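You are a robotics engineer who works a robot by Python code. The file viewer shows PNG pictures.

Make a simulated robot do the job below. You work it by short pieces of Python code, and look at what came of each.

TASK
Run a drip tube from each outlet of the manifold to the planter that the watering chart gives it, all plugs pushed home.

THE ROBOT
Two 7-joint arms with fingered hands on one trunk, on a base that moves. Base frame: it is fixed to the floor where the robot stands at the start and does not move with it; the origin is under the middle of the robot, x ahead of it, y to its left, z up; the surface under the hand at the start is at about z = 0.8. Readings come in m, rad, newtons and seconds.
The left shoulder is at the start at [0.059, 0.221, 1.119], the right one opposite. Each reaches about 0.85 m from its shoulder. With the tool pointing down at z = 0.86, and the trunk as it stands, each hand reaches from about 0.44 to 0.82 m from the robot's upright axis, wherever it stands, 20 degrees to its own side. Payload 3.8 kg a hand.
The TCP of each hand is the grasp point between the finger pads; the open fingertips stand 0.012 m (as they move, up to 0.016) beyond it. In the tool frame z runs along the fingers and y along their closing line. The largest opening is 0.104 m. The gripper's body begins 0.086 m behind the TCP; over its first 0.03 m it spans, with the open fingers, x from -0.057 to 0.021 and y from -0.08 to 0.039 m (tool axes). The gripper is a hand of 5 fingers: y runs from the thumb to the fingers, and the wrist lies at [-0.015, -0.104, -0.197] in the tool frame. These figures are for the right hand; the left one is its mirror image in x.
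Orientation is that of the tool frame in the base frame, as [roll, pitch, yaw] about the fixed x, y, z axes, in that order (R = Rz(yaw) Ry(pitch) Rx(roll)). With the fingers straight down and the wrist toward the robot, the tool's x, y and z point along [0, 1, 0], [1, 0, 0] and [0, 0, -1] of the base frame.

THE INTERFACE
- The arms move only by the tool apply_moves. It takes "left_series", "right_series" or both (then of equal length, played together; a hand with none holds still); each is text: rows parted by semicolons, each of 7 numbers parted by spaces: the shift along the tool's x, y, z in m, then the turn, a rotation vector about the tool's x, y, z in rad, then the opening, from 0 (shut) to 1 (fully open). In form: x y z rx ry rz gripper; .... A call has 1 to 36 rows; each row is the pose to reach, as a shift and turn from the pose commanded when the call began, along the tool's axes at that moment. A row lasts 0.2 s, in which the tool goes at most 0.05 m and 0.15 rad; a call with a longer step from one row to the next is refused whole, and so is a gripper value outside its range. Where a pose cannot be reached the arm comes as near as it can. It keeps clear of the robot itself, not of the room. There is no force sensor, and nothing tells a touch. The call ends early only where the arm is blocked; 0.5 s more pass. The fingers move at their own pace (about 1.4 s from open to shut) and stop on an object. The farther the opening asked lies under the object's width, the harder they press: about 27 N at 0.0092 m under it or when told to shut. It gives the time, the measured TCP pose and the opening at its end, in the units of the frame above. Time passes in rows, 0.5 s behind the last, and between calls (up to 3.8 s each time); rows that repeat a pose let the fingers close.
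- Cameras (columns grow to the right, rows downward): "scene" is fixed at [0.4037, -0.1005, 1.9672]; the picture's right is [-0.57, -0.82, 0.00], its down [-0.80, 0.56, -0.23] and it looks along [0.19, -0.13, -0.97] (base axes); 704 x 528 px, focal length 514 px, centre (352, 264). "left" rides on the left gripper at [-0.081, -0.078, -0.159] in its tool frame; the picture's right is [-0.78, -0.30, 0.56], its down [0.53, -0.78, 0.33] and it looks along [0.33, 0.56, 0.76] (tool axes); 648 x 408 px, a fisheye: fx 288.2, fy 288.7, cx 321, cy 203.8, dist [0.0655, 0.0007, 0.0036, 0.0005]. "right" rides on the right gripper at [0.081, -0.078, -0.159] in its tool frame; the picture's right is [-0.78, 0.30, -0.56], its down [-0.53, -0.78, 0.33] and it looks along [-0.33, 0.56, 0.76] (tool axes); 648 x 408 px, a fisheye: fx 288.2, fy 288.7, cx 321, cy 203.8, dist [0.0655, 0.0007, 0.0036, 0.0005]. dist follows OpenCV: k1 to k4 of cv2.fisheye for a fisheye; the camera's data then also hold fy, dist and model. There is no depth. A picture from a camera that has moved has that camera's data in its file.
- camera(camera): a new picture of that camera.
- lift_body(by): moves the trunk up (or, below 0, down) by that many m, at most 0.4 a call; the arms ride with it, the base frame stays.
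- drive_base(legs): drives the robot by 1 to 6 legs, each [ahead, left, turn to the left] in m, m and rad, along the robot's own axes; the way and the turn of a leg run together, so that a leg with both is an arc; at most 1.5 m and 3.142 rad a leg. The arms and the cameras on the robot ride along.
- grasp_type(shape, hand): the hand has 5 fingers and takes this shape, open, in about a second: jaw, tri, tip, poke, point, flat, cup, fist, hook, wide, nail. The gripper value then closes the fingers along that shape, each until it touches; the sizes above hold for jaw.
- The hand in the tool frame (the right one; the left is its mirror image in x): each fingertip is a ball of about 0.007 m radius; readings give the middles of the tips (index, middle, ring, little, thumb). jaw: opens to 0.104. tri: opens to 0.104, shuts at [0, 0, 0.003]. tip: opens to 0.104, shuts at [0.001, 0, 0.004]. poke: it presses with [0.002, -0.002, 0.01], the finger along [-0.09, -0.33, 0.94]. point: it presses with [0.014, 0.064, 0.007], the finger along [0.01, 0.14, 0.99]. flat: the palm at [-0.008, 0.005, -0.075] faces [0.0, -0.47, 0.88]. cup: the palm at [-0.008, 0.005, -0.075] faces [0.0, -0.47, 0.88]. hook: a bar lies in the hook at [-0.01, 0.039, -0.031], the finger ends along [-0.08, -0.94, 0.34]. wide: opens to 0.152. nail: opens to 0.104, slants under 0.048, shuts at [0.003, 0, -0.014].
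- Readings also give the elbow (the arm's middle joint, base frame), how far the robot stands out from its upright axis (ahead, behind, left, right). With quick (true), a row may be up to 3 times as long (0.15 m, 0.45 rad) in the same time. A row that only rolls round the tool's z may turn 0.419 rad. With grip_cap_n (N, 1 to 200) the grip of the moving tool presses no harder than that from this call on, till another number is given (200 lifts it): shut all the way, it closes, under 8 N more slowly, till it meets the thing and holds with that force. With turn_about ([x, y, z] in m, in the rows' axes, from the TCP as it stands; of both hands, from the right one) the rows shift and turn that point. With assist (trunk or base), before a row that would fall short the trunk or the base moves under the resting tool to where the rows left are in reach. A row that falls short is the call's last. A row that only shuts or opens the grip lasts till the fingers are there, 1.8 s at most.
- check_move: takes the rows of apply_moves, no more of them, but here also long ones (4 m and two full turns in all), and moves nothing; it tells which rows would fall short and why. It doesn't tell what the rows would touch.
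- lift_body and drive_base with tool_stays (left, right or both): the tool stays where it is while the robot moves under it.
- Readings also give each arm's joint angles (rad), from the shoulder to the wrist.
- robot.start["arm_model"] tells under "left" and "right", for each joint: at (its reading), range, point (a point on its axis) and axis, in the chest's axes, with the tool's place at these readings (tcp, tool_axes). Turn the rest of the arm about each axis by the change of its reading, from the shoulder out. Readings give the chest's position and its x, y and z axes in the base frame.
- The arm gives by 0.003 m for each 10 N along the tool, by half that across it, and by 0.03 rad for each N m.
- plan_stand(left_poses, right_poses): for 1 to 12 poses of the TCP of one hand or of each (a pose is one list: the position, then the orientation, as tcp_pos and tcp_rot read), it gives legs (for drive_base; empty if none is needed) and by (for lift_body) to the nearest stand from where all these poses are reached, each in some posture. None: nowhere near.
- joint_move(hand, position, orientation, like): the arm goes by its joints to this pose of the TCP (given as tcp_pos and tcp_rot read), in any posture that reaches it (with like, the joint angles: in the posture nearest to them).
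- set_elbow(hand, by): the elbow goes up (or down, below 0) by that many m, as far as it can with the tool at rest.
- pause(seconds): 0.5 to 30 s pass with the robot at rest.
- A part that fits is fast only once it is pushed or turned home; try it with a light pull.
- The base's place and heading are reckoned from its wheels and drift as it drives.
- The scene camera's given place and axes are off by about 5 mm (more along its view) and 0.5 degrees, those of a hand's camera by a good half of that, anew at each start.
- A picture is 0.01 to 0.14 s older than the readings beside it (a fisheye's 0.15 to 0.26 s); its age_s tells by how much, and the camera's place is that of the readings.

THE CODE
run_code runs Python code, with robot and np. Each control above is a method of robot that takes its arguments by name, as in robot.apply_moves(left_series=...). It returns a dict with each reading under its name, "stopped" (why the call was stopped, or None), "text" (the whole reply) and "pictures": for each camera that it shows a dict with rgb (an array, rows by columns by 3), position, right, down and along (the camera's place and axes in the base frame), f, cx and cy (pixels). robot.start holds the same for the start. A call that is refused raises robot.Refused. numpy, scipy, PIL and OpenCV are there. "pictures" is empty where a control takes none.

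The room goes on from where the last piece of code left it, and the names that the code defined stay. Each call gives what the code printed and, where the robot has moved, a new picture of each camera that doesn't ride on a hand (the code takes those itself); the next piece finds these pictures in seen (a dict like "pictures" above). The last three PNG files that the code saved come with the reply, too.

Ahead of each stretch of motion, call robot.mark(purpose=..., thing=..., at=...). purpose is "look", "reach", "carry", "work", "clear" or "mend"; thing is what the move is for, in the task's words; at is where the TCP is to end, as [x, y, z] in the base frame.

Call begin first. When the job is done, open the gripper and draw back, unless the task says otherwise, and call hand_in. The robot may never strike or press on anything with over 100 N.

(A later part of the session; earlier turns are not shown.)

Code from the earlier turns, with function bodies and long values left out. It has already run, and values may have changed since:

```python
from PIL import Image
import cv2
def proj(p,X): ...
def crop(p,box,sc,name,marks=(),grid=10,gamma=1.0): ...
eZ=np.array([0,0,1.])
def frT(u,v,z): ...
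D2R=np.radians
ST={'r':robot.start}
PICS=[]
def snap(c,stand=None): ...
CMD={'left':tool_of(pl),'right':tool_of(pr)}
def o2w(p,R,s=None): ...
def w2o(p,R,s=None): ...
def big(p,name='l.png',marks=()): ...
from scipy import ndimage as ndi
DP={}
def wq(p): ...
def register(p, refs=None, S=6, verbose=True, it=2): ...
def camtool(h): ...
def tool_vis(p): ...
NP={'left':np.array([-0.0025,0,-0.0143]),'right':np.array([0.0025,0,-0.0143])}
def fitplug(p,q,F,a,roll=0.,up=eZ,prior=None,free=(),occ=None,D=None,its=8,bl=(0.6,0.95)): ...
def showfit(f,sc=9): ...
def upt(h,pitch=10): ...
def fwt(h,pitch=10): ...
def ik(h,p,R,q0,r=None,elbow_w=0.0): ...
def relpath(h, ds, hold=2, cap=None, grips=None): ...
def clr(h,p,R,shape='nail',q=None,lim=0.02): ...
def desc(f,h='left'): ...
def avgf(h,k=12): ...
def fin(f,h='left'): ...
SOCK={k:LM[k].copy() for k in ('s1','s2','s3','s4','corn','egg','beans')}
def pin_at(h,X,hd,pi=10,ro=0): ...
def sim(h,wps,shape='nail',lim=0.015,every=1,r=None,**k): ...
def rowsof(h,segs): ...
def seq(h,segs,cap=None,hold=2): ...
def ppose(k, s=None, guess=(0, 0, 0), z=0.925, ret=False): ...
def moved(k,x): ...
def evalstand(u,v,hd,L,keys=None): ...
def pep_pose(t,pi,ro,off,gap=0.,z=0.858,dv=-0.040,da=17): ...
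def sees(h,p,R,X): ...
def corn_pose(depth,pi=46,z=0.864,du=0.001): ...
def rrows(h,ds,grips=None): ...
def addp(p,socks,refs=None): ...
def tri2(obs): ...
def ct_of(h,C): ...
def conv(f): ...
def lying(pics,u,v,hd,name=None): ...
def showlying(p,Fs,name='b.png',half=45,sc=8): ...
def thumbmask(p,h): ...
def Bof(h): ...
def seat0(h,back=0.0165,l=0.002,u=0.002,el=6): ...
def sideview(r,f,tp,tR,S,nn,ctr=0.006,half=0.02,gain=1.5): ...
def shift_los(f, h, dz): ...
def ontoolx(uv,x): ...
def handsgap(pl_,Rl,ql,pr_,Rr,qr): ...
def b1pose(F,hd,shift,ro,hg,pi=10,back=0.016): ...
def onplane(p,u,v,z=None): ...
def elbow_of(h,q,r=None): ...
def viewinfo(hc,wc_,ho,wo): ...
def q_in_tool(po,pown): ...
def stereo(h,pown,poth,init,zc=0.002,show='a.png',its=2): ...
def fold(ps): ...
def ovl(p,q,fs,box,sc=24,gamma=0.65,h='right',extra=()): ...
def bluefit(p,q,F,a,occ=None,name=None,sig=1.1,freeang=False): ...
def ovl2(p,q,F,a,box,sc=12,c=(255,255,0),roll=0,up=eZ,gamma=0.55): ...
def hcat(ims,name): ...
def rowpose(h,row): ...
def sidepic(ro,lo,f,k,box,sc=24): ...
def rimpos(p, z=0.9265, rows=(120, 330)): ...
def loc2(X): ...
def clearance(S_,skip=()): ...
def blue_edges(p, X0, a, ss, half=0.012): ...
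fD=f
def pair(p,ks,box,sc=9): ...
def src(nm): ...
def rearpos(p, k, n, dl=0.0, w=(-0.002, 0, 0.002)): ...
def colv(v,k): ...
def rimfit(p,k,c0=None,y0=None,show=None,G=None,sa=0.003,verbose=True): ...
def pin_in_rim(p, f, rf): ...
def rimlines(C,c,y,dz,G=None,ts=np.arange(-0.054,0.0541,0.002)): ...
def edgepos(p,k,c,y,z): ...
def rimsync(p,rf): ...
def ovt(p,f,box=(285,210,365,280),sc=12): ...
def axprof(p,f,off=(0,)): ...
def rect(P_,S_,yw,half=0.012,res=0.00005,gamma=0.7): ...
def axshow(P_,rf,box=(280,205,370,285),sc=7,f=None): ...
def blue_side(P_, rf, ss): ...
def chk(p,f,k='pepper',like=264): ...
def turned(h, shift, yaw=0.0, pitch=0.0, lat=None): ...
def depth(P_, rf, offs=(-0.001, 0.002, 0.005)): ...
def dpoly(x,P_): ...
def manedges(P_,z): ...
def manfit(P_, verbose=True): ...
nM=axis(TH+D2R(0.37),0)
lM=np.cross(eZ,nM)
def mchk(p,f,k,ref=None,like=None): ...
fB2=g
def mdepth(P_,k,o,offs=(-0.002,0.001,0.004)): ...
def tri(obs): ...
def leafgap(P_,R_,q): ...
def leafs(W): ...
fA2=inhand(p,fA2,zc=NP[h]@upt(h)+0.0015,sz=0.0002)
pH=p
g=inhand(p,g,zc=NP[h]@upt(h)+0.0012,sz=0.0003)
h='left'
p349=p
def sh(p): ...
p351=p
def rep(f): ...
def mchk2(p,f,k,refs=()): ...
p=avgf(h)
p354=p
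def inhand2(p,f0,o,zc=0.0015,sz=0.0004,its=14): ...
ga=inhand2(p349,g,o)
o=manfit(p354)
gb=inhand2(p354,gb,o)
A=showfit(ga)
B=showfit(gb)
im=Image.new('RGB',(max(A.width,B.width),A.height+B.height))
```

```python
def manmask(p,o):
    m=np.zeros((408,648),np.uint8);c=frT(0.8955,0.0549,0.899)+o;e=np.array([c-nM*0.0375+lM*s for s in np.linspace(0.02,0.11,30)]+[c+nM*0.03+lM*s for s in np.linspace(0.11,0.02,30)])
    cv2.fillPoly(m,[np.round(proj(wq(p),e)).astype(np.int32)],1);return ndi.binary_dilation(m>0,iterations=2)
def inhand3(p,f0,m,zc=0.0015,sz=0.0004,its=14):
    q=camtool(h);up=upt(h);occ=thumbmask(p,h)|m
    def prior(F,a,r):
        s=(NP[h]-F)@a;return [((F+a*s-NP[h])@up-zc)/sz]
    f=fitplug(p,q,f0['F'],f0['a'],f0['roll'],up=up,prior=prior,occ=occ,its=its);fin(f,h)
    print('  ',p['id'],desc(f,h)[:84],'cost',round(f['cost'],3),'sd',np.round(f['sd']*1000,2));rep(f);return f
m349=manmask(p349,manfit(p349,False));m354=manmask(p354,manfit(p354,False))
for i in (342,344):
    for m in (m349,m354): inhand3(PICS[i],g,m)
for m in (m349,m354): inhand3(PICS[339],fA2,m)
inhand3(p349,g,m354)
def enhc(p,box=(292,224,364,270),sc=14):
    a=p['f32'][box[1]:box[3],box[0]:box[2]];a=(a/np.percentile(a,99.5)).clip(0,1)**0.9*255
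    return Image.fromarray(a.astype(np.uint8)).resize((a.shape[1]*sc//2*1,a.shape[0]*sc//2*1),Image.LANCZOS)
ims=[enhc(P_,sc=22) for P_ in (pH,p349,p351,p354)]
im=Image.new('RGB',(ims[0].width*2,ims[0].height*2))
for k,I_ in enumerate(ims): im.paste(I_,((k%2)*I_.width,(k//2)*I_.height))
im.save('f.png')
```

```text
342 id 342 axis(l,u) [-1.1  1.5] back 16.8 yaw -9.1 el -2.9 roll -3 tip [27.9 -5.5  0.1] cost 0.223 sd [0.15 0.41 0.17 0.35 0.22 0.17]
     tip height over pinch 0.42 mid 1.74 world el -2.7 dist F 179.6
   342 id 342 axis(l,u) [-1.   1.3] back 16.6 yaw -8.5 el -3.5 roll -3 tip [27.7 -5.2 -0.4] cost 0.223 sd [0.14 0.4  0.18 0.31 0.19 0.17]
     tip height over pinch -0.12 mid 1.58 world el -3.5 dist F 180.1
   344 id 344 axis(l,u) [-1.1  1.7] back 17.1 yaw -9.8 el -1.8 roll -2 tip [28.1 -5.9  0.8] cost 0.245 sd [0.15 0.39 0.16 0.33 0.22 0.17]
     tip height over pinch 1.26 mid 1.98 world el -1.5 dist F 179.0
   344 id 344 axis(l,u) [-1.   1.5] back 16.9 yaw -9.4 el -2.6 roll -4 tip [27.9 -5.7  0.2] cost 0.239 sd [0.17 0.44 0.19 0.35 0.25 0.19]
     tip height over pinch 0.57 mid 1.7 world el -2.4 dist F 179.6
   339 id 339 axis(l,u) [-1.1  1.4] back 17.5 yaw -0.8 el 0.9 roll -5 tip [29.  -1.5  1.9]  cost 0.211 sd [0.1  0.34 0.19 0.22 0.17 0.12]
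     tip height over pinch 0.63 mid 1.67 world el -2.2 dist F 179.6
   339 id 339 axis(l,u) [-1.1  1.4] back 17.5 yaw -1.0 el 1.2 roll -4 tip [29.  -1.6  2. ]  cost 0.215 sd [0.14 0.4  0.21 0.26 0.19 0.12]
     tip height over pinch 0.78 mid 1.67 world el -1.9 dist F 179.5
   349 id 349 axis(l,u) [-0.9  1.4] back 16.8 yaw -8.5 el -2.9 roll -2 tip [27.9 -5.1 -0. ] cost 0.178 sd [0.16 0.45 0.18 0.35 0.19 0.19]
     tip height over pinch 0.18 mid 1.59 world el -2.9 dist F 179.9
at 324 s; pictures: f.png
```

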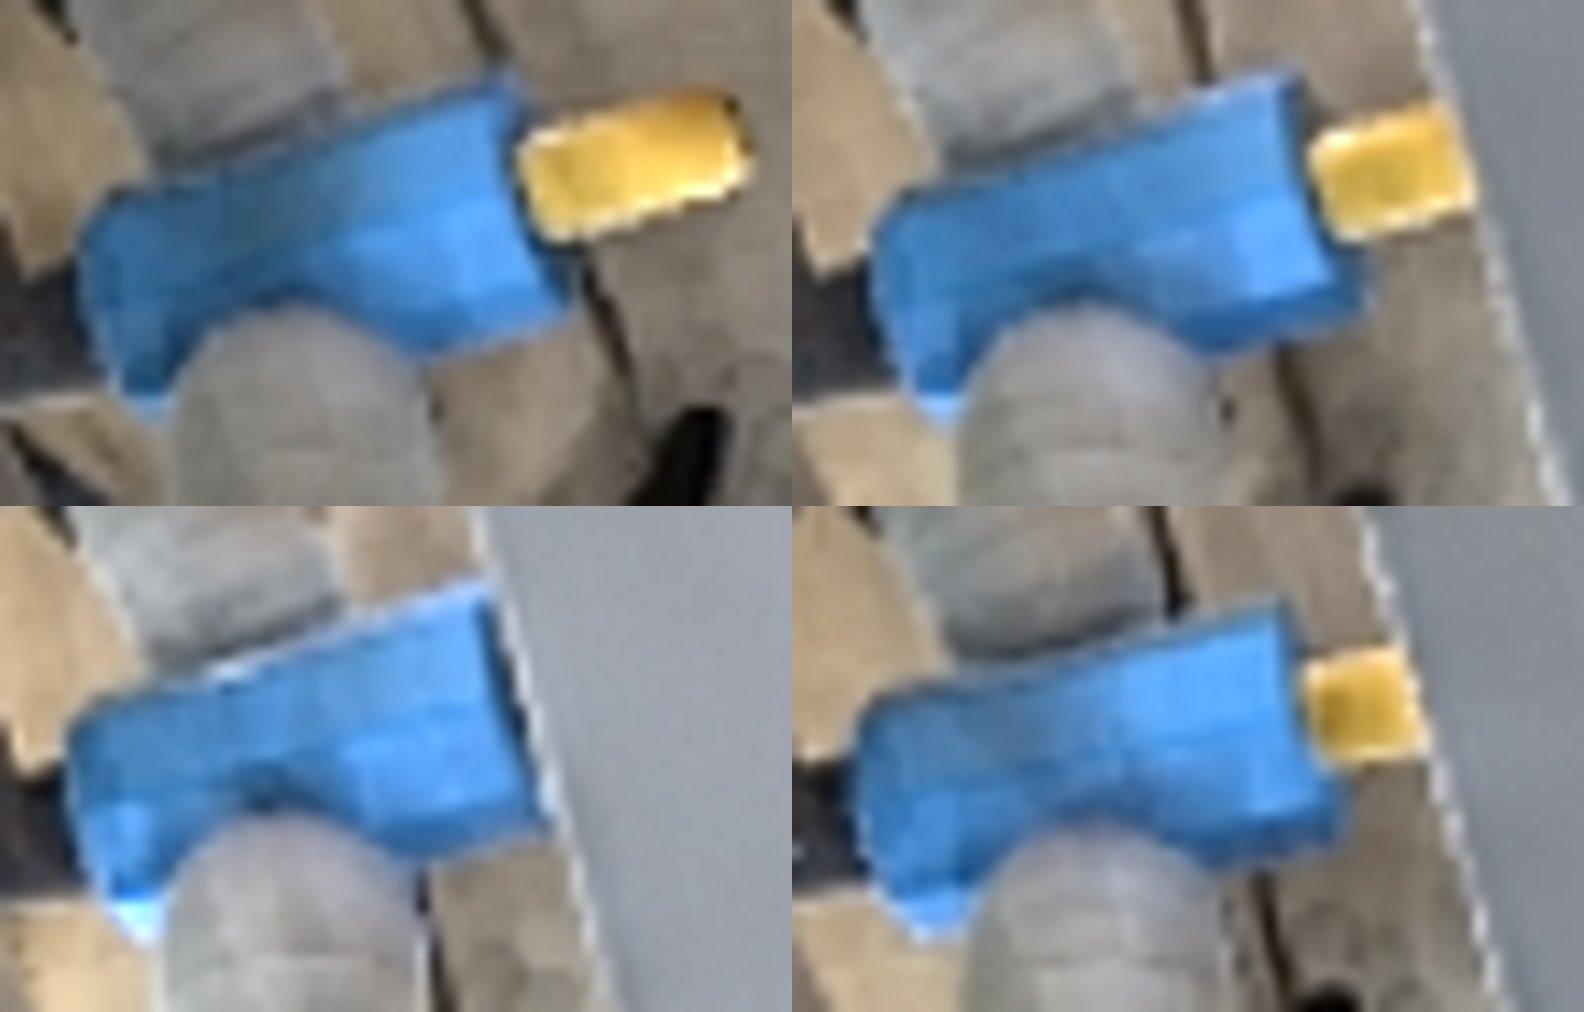

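```python
q0=np.array(ST['r']['left_joint angles'])
for yw,pt in ((2,1),(2,2),(3,2),(2,3)):
  dl=0.0021-0.027*np.sin(D2R(yw));dz=0.0027-0.027*np.sin(D2R(pt))
  for fw in (-0.0048,0.017):
    P_,R_=turned(h,nM*fw+lM*dl+eZ*dz,yw,pt,lat=lM)
    q,er=ik(h,P_,R_,q0)
    print(yw,pt,fw,round(dl*1000,1),round(dz*1000,1),np.round(q,2),round(er,2),clr(h,P_,R_,'nail',q,0.012))
```

```text
2 1 -0.0048 1.2 2.2 [ 1.37  1.02 -1.4   1.08  1.17 -1.46  2.22] 0.0 {'corn': (5.5, 13), 'corn_plant': (-7.5, 28), 'plug_s2': (5.8, 4)}
2 1 0.017 1.2 2.2 [ 1.39  0.92 -1.4   0.91  1.16 -1.44  2.15] 0.0 {'corn_plant': (-4.8, 27), 'manifold': (-5.2, 5), 'plug_s2': (5.9, 4)}
2 2 -0.0048 1.2 1.8 [ 1.36  1.03 -1.4   1.1   1.16 -1.44  2.24] 0.0 {'corn': (5.0, 13), 'corn_plant': (-8.2, 28), 'plug_s2': (5.5, 4)}
2 2 0.017 1.2 1.8 [ 1.38  0.94 -1.39  0.94  1.16 -1.43  2.17] 0.0 {'corn_plant': (-5.2, 27), 'manifold': (-4.6, 5), 'plug_s2': (5.6, 4)}
3 2 -0.0048 0.7 1.8 [ 1.36  1.03 -1.39  1.1   1.16 -1.45  2.25] 0.0 {'corn': (5.1, 13), 'corn_plant': (-7.1, 28), 'plug_s2': (5.4, 4)}
3 2 0.017 0.7 1.8 [ 1.38  0.93 -1.39  0.93  1.16 -1.43  2.18] 0.0 {'corn_plant': (-4.5, 27), 'manifold': (-5.2, 5), 'plug_s2': (5.5, 4)}
2 3 -0.0048 1.2 1.3 [ 1.35  1.05 -1.4   1.13  1.16 -1.42  2.25] 0.0 {'corn': (4.3, 13), 'corn_plant': (-8.5, 28), 'plug_s2': (5.2, 4)}
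2 3 0.017 1.2 1.3 [ 1.38  0.95 -1.39  0.96  1.15 -1.41  2.18] 0.0 {'corn_plant': (-5.6, 27), 'manifold': (-3.9, 5), 'plug_s2': (5.3, 4)}
at 324 s; pictures: none, as the robot has not moved
```

```python
P_,R_=turned(h,-nM*0.0052+lM*0.0016+eZ*0.0015,1.,2.5,lat=lM)
robot.mark(purpose='mend',thing='line the plug up again with outlet 1',at=[float(x) for x in w2o(P_,R_)[0]])
seq(h,[([(P_,R_)],dict(n=2))],hold=2)
p=avgf(h,16);DP[p['id']]=DP[354].copy();register(p,S=4);o=manfit(p)
tp,tR=tool_vis(p);upw=tR.T@eZ
g3=inhand3(p,gb,manmask(p,o));g3=inhand3(p,g3,manmask(p,o));o=mchk(p,g3,'s1',None);mchk2(p,g3,'s1',('s2','s3'))
showfit(g3).save('f.png');p356=p;big(p,'l.png')
```

```text
pic 355 rows 4 t 324.9 stopped None gap 0.0062 tips [-0.0035, 0.0102, -0.0128] [-0.0017, -0.0134, -0.015] []
  q [1.367, 1.035, -1.421, 1.103, 1.164, -1.417, 2.227] elbowT [0.4702 0.1606 1.1217]
reg 356 n 132 dp [-0.31  2.77 -1.38 -3.55 -2.6   1.19] sd [0.4  0.46 0.23 1.33 1.48 0.59]
  manifold 356 offset (u,v,z) mm [-0.43  0.93 -0.78] {'front': (0.2, 17), 'left': (0.7, 41), 'rear': (-0.9, 25)}
   356 id 356 axis(l,u) [-1.1  1.3] back 15.4 yaw -11.8 el -11.0 roll -3 tip [25.9 -6.5 -3. cost 0.215 sd [0.13 0.43 0.17 0.37 0.17 0.14]
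     tip height over pinch -1.44 mid 1.7 world el -6.5 dist F 181.8
   356 id 356 axis(l,u) [-1.2  1.6] back 15.5 yaw -12.0 el -10.4 roll -3 tip [26.1 -6.7 -3. cost 0.214 sd [0.13 0.44 0.17 0.38 0.17 0.15]
     tip height over pinch -0.89 mid 1.94 world el -5.9 dist F 181.4
reg 356 n 131 dp [-0.3   2.77 -1.38 -3.55 -2.61  1.2 ] sd [0.4  0.46 0.23 1.33 1.48 0.59]
  manifold 356 offset (u,v,z) mm [-0.43  0.93 -0.78] {'front': (0.2, 17), 'left': (0.7, 41), 'rear': (-0.9, 25)}
  pin end (fwd,left,up) [-9.98 -1.76  0.17] yaw -4.1 el -5.9 | hand off cmd [-0.68 -2.25  2.39]
  manifold 356 offset (u,v,z) mm [-0.43  0.93 -0.78] {'front': (0.2, 17), 'left': (0.7, 41), 'rear': (-0.9, 25)}
  356 pin end [-9.98 -1.76  0.17] raw [-10.4   -0.82  -0.61] yaw -4.1 el -5.9 mdepth [29.2 30.2 28.9]
     ref s2 [-1.03 -1.08 -1.23] [25.9 25.7 25.4]
     ref s3 [-0.28 -0.35 -0.25] [24.8 24.8 24.7]
at 325 s; pictures: scene, f.png, l.png
```

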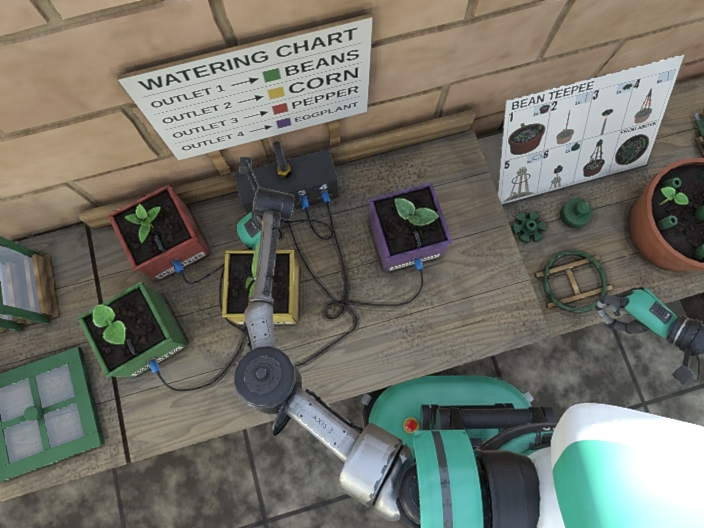

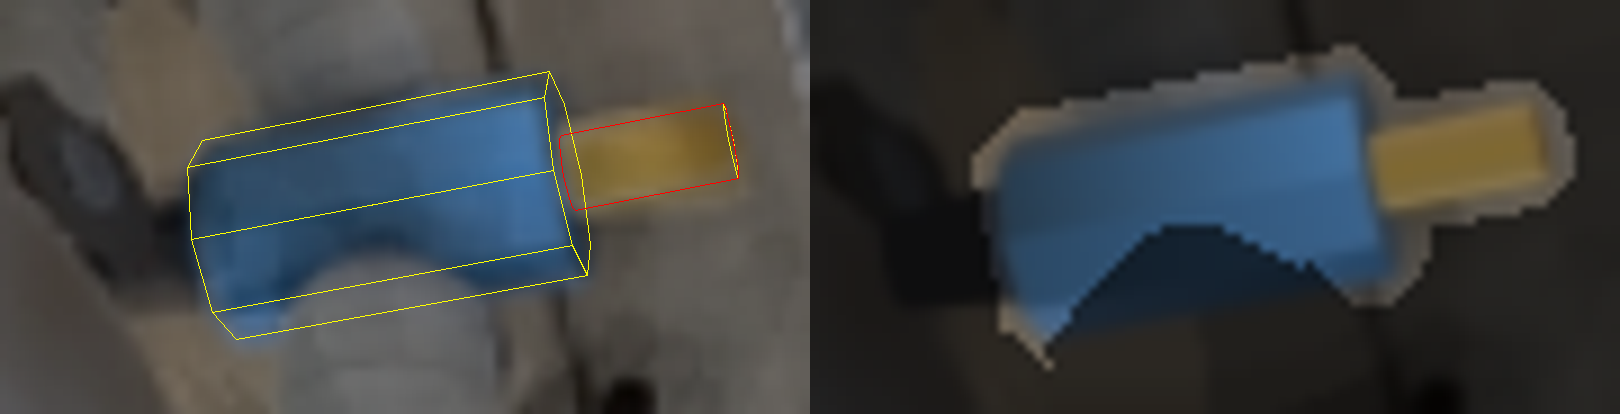

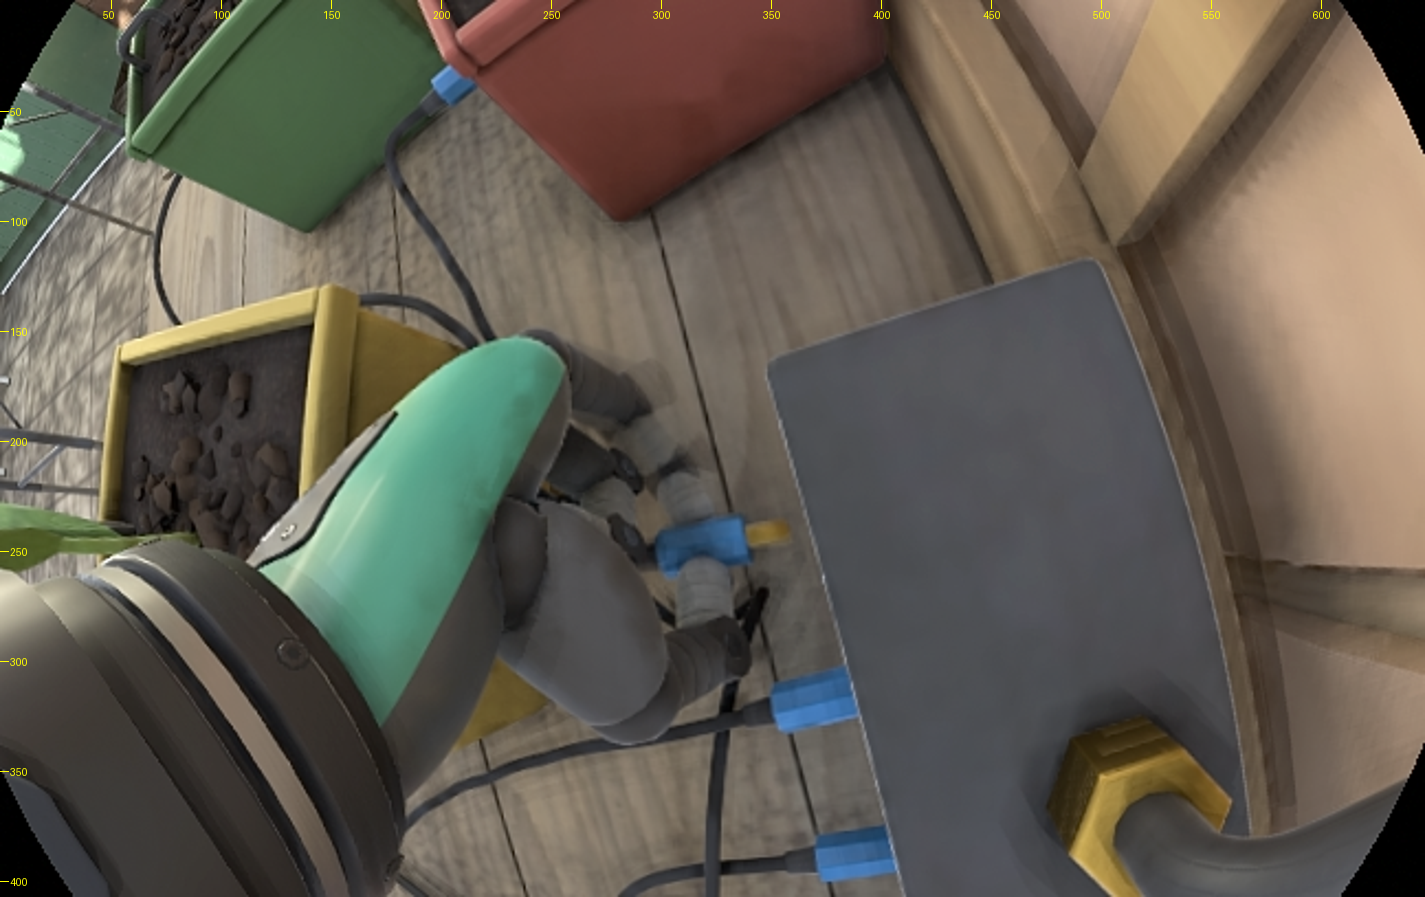

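```python
fr=[robot.camera(camera='left') for i in range(6)]
print([ (f_['pictures']['left']['age_s']) for f_ in fr], fr[0]['text'][:300])
ims=[]
for A in [p356['rgb'],PICS[355]['rgb']]+[f_['pictures']['left']['rgb'] for f_ in fr[::5]]:
    ims.append(crop(dict(rgb=A),(250,150,380,320),3.2,None,grid=20,gamma=0.7))
hcat(ims,'f.png')
```

```text
[0.242, 0.238, 0.248, 0.235, 0.255, 0.251] taken
at 329 s; pictures: f.png
```

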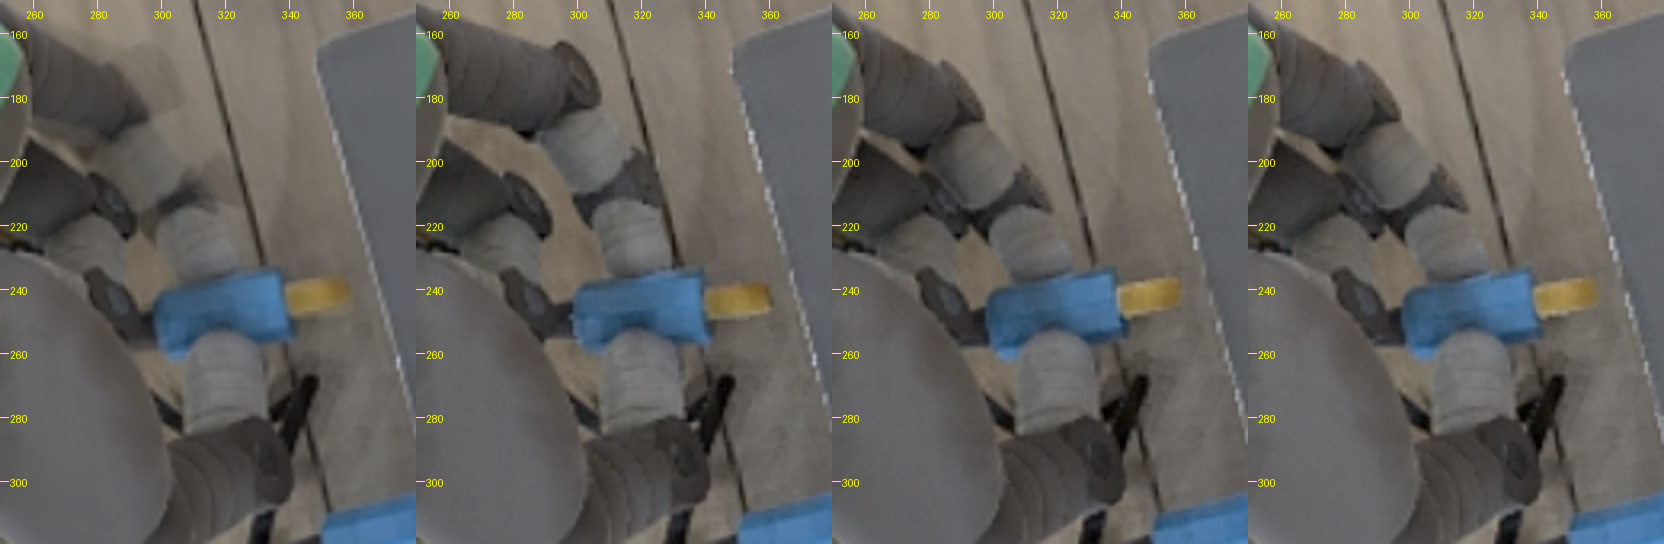

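```python
p=avgf(h,16);DP[p['id']]=DP[356].copy();register(p,S=4);o=manfit(p)
tp,tR=tool_vis(p);upw=tR.T@eZ
g4=inhand3(p,g3,manmask(p,o));g4=inhand3(p,g4,manmask(p,o));o=mchk(p,g4,'s1',None);mchk2(p,g4,'s1',('s2','s3'))
for zc in (0.0005,0.0025): inhand3(p,g4,manmask(p,o),zc=zc)
p357=p;A=showfit(g4);B=enhc(p,sc=22);im=Image.new('RGB',(A.width,A.height+B.height));im.paste(A,(0,0));im.paste(B,(0,A.height));im.paste(enhc(pH,sc=22),(B.width,A.height));im.save('f.png')
print(p['id'])
```

```text
reg 357 n 130 dp [-0.31  2.72 -1.43 -3.57 -2.65  0.95] sd [0.4  0.47 0.23 1.34 1.49 0.59]
  manifold 357 offset (u,v,z) mm [-0.48  0.88 -0.78] {'front': (0.25, 18), 'left': (0.65, 41), 'rear': (-0.95, 25)}
   357 id 357 axis(l,u) [-0.9  1.1] back 15.7 yaw -12.8 el -9.6 roll -5 tip [26.2 -6.9 -3.4 cost 0.235 sd [0.11 0.39 0.15 0.3  0.13 0.12]
     tip height over pinch -0.91 mid 1.41 world el -4.8 dist F 181.5
   357 id 357 axis(l,u) [-0.9  1.2] back 15.8 yaw -12.9 el -9.5 roll -5 tip [26.3 -6.9 -3.3 cost 0.234 sd [0.11 0.4  0.16 0.3  0.13 0.12]
     tip height over pinch -0.84 mid 1.43 world el -4.7 dist F 181.5
reg 357 n 130 dp [-0.31  2.72 -1.42 -3.57 -2.65  0.95] sd [0.4  0.47 0.23 1.34 1.49 0.59]
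  manifold 357 offset (u,v,z) mm [-0.48  0.88 -0.78] {'front': (0.25, 18), 'left': (0.65, 41), 'rear': (-0.95, 25)}
  pin end (fwd,left,up) [-9.58 -1.8  -0.01] yaw -4.6 el -4.7 | hand off cmd [-0.49 -2.1   2.16]
  manifold 357 offset (u,v,z) mm [-0.48  0.88 -0.78] {'front': (0.25, 18), 'left': (0.65, 41), 'rear': (-0.95, 25)}
  357 pin end [-9.58 -1.8  -0.01] raw [-10.05  -0.91  -0.79] yaw -4.6 el -4.7 mdepth [30.  30.1 33.9]
     ref s2 [-0.98 -1.03 -1.18] [25.8 25.7 25.3]
     ref s3 [-0.3  -0.23 -0.25] [24.9 24.8 25.1]
   357 id 357 axis(l,u) [-0.7  0.6] back 15.6 yaw -13.0 el -9.4 roll -5 tip [26.1 -6.7 -3.9 cost 0.237 sd [0.1  0.4  0.17 0.33 0.15 0.13]
     tip height over pinch -1.4 mid 0.83 world el -4.6 dist F 182.1
   357 id 357 axis(l,u) [-1.3  2.2] back 16.1 yaw -13.3 el -8.7 roll -6 tip [26.6 -7.6 -2.  cost 0.235 sd [0.12 0.4  0.16 0.32 0.15 0.12]
     tip height over pinch 0.69 mid 2.54 world el -3.8 dist F 180.1
357
at 333 s; pictures: f.png
```

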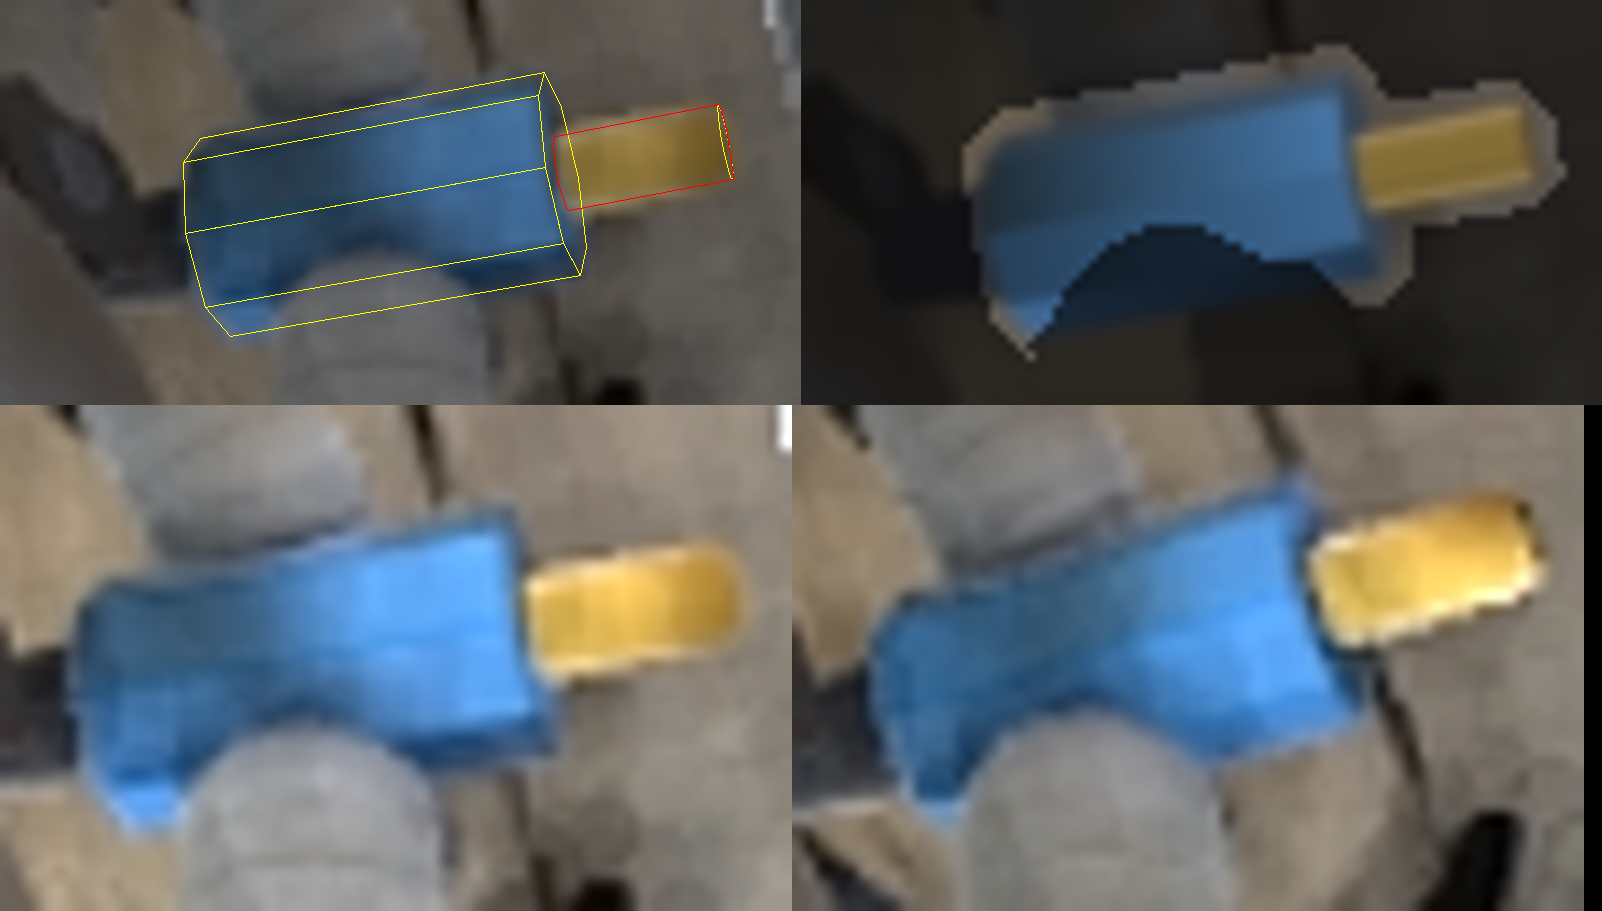

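```python
ims=[crop(PICS[i],(270,190,400,330),4,None,grid=20,gamma=0.65) for i in (223,319,351)]
hcat(ims,'f.png')
for i in (223,319,351,357):
    tp_,tR_=tool_vis(PICS[i]);o_=manfit(PICS[i],False);k={223:'s3',319:'s2'}.get(i,'s1')
    pts=np.array([NP[h],[-0.009,-0.036,-0.018],[-0.012,-0.045,-0.045],[-0.012,0.036,-0.024],[-0.014,0.048,-0.038],[-0.024,0.03,-0.07]])
    fw=tR_@fwt(h)
    print(i,'gap to the face mm',np.round((SOCK[k]+o_-(tp_+pts@tR_.T))@nM*1000,1),'z',np.round((tp_+pts@tR_.T)[:,2],3),'hand yaw',round(np.degrees(np.arctan2(fw@lM,fw@nM)),1),'el',round(np.degrees(np.arcsin(fw[2])),1))
```

```text
223 gap to the face mm [ 8.8  2.2  2.5  1.3  1.3 -4.8] z [0.855 0.873 0.901 0.852 0.861 0.898] hand yaw 0.0 el -2.9
319 gap to the face mm [13.4  5.   5.   7.8  8.4  1.5] z [0.855 0.873 0.901 0.852 0.861 0.898] hand yaw 2.7 el -3.8
351 gap to the face mm [26.6 14.4 14.6 25.9 28.7 21.4] z [0.854 0.871 0.9   0.852 0.861 0.898] hand yaw 10.2 el -3.3
357 gap to the face mm [36.8 25.  26.8 36.3 39.7 34.3] z [0.856 0.873 0.902 0.854 0.862 0.9  ] hand yaw 10.8 el -0.5
at 333 s; pictures: f.png
```

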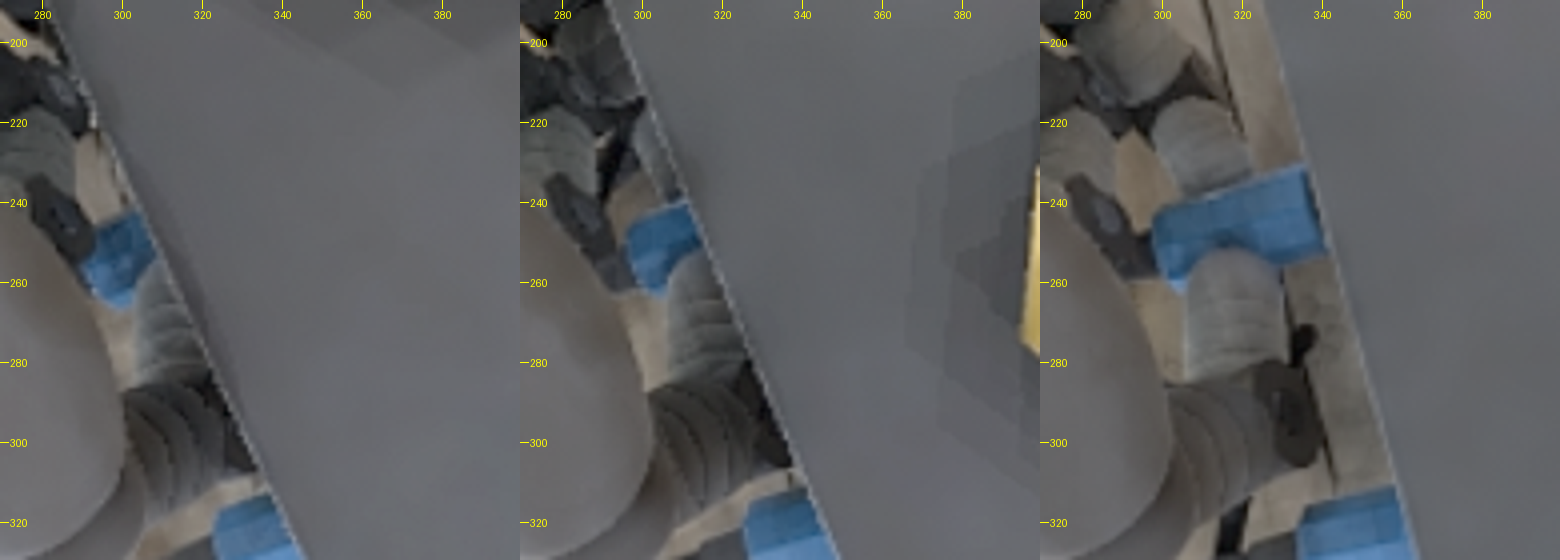

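```python
P_,R_=turned(h,nM*0.0055+lM*0.0010+eZ*0.0008,0.5,2.,lat=lM)
Pm,Rm=turned(h,nM*0.0005+lM*0.0010+eZ*0.0008,0.5,2.,lat=lM)
robot.mark(purpose='carry',thing='plug of the beans tube to outlet 1',at=[float(x) for x in w2o(P_,R_)[0]])
seq(h,[([(Pm,Rm),(P_,R_)],dict(n=3))],hold=2)
p=avgf(h,12);DP[p['id']]=DP[357].copy();register(p,S=4);o=manfit(p)
tp,tR=tool_vis(p);upw=tR.T@eZ
o=mchk(p,g4,'s1',None);mchk2(p,g4,'s1',('s2','s3'))
m=manmask(p,o);g5=inhand3(p,g4,m);g4m=inhand3(p357,g4,m)
mchk2(p,g5,'s1');mchk2(p,g4m,'s1')
print('held',blue_edges(p,SOCK['s1']+o,nM,[-0.0165,-0.018,-0.02,-0.022]))
p359=p;hcat([ovt(p357,g4,sc=9),ovt(p,g4,sc=9)],'f.png')
```

```text
pic 358 rows 5 t 334.5 stopped None gap 0.006 tips [-0.0045, 0.0093, -0.0132] [-0.0017, -0.0134, -0.015] []
  q [1.361, 1.031, -1.415, 1.093, 1.155, -1.391, 2.236] elbowT [0.4695 0.1591 1.1189]
reg 359 n 127 dp [-0.85  2.97 -0.39 -3.11 -3.82  1.61] sd [0.39 0.49 0.23 1.4  1.44 0.61]
  manifold 359 offset (u,v,z) mm [-0.21  1.18 -0.67] {'front': (-0.0, 17), 'left': (1.0, 41), 'rear': (-0.6, 25)}
reg 359 n 128 dp [-0.85  2.97 -0.39 -3.12 -3.83  1.61] sd [0.39 0.49 0.23 1.4  1.44 0.61]
  manifold 359 offset (u,v,z) mm [-0.21  1.18 -0.67] {'front': (-0.0, 17), 'left': (1.0, 41), 'rear': (-0.6, 25)}
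  pin end (fwd,left,up) [-3.45 -1.24  1.44] yaw -4.3 el -3.1 | hand off cmd [ 0.   -2.77  2.05]
  manifold 359 offset (u,v,z) mm [-0.21  1.18 -0.67] {'front': (-0.0, 17), 'left': (1.0, 41), 'rear': (-0.6, 25)}
  359 pin end [-3.45 -1.24  1.44] raw [-3.65 -0.06  0.77] yaw -4.3 el -3.1 mdepth [25.2 24.1 21. ]
     ref s2 [-1.2  -1.3  -1.45] [25.9 25.8 25.6]
     ref s3 [-0.58 -0.45 -0.45] [24.8 24.8 24.7]
   359 id 359 axis(l,u) [-1.   1.5] back 16.1 yaw -15.5 el -10.6 roll -6 tip [26.2 -8.2 -3. cost 0.24 sd [0.13 0.44 0.17 0.36 0.17 0.19]
     tip height over pinch 0.23 mid 1.78 world el -3.2 dist F 181.1
   357 id 357 axis(l,u) [-1.1  1.6] back 16.0 yaw -13.2 el -8.7 roll -6 tip [26.5 -7.3 -2.6 cost 0.212 sd [0.14 0.46 0.18 0.37 0.17 0.13]
     tip height over pinch 0.78 mid 1.87 world el -2.3 dist F 180.8
  manifold 359 offset (u,v,z) mm [-0.21  1.18 -0.67] {'front': (-0.0, 17), 'left': (1.0, 41), 'rear': (-0.6, 25)}
  359 pin end [-3.29 -2.55  1.74] raw [-3.49 -1.36  1.07] yaw -7.1 el -3.2 mdepth [25.2 24.1 21. ]
  manifold 359 offset (u,v,z) mm [-0.21  1.18 -0.67] {'front': (-0.0, 17), 'left': (1.0, 41), 'rear': (-0.6, 25)}
  359 pin end [-3.17 -1.3   2.29] raw [-3.37 -0.12  1.62] yaw -4.3 el -2.3 mdepth [25.2 24.1 21. ]
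held [[-1.03 14.45]
 [-0.98 14.55]
 [-0.55 14.6 ]
 [ 0.07 14.75]]
at 335 s; pictures: scene, f.png
```

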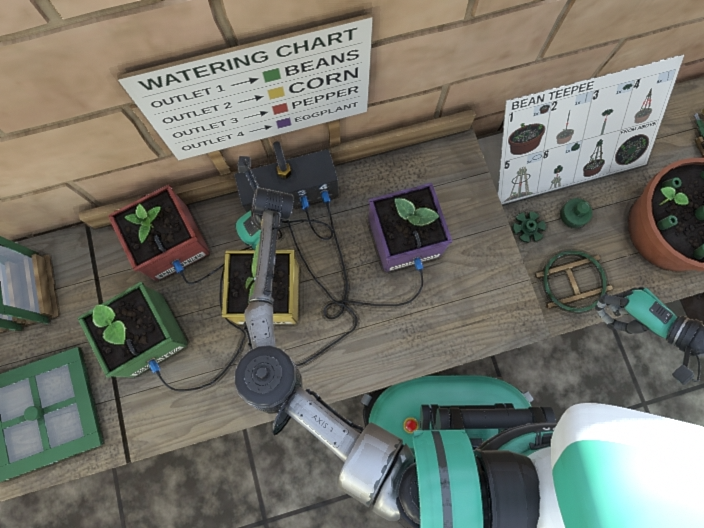

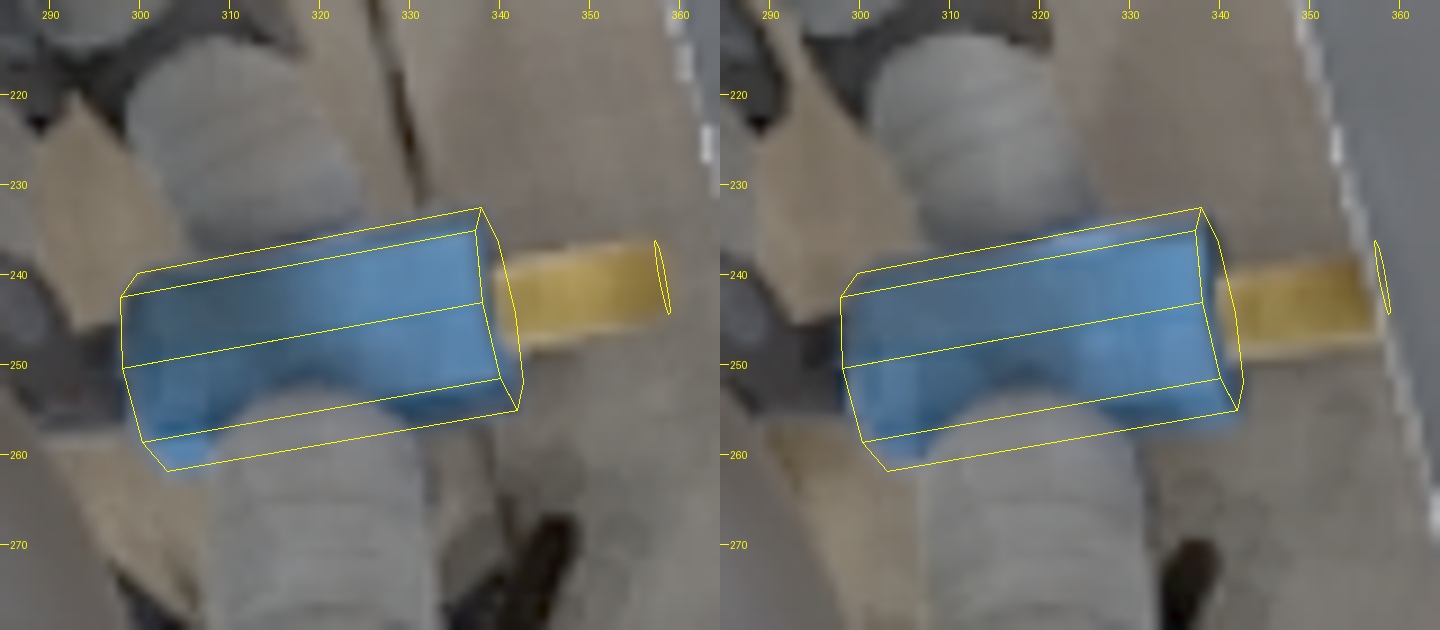

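```python
p=avgf(h,12);DP[p['id']]=DP[359].copy();register(p,S=4);o=manfit(p)
m=manmask(p,o);g6=inhand3(p,g5,m);mchk2(p,g6,'s1')
p360=p;hcat([ovt(p359,g5,sc=9),ovt(p,g5,sc=9)],'f.png');big(p,'l.png')
s=snap('scene');crop(s,(140,160,380,450),4.5,'s.png',grid=20,gamma=0.8)
```

```text
reg 360 n 126 dp [-0.87  2.91 -0.16 -2.62 -3.32  1.42] sd [0.4  0.5  0.23 1.41 1.49 0.62]
  manifold 360 offset (u,v,z) mm [-0.27  1.2  -0.73] {'front': (0.05, 17), 'left': (1.0, 41), 'rear': (-0.7, 25)}
   360 id 360 axis(l,u) [-1.1  1.8] back 16.2 yaw -15.0 el -9.9 roll -4 tip [26.5 -8.1 -3.  cost 0.205 sd [0.13 0.45 0.19 0.36 0.17 0.16]
     tip height over pinch 0.67 mid 2.01 world el -2.8 dist F 180.7
  manifold 360 offset (u,v,z) mm [-0.27  1.2  -0.73] {'front': (0.05, 17), 'left': (1.0, 41), 'rear': (-0.7, 25)}
  360 pin end [-2.83 -2.13  1.73] raw [-3.09 -0.92  1.  ] yaw -6.4 el -2.8 mdepth [24.8 39.3 29.2]
at 343 s; pictures: f.png, l.png, s.png
```

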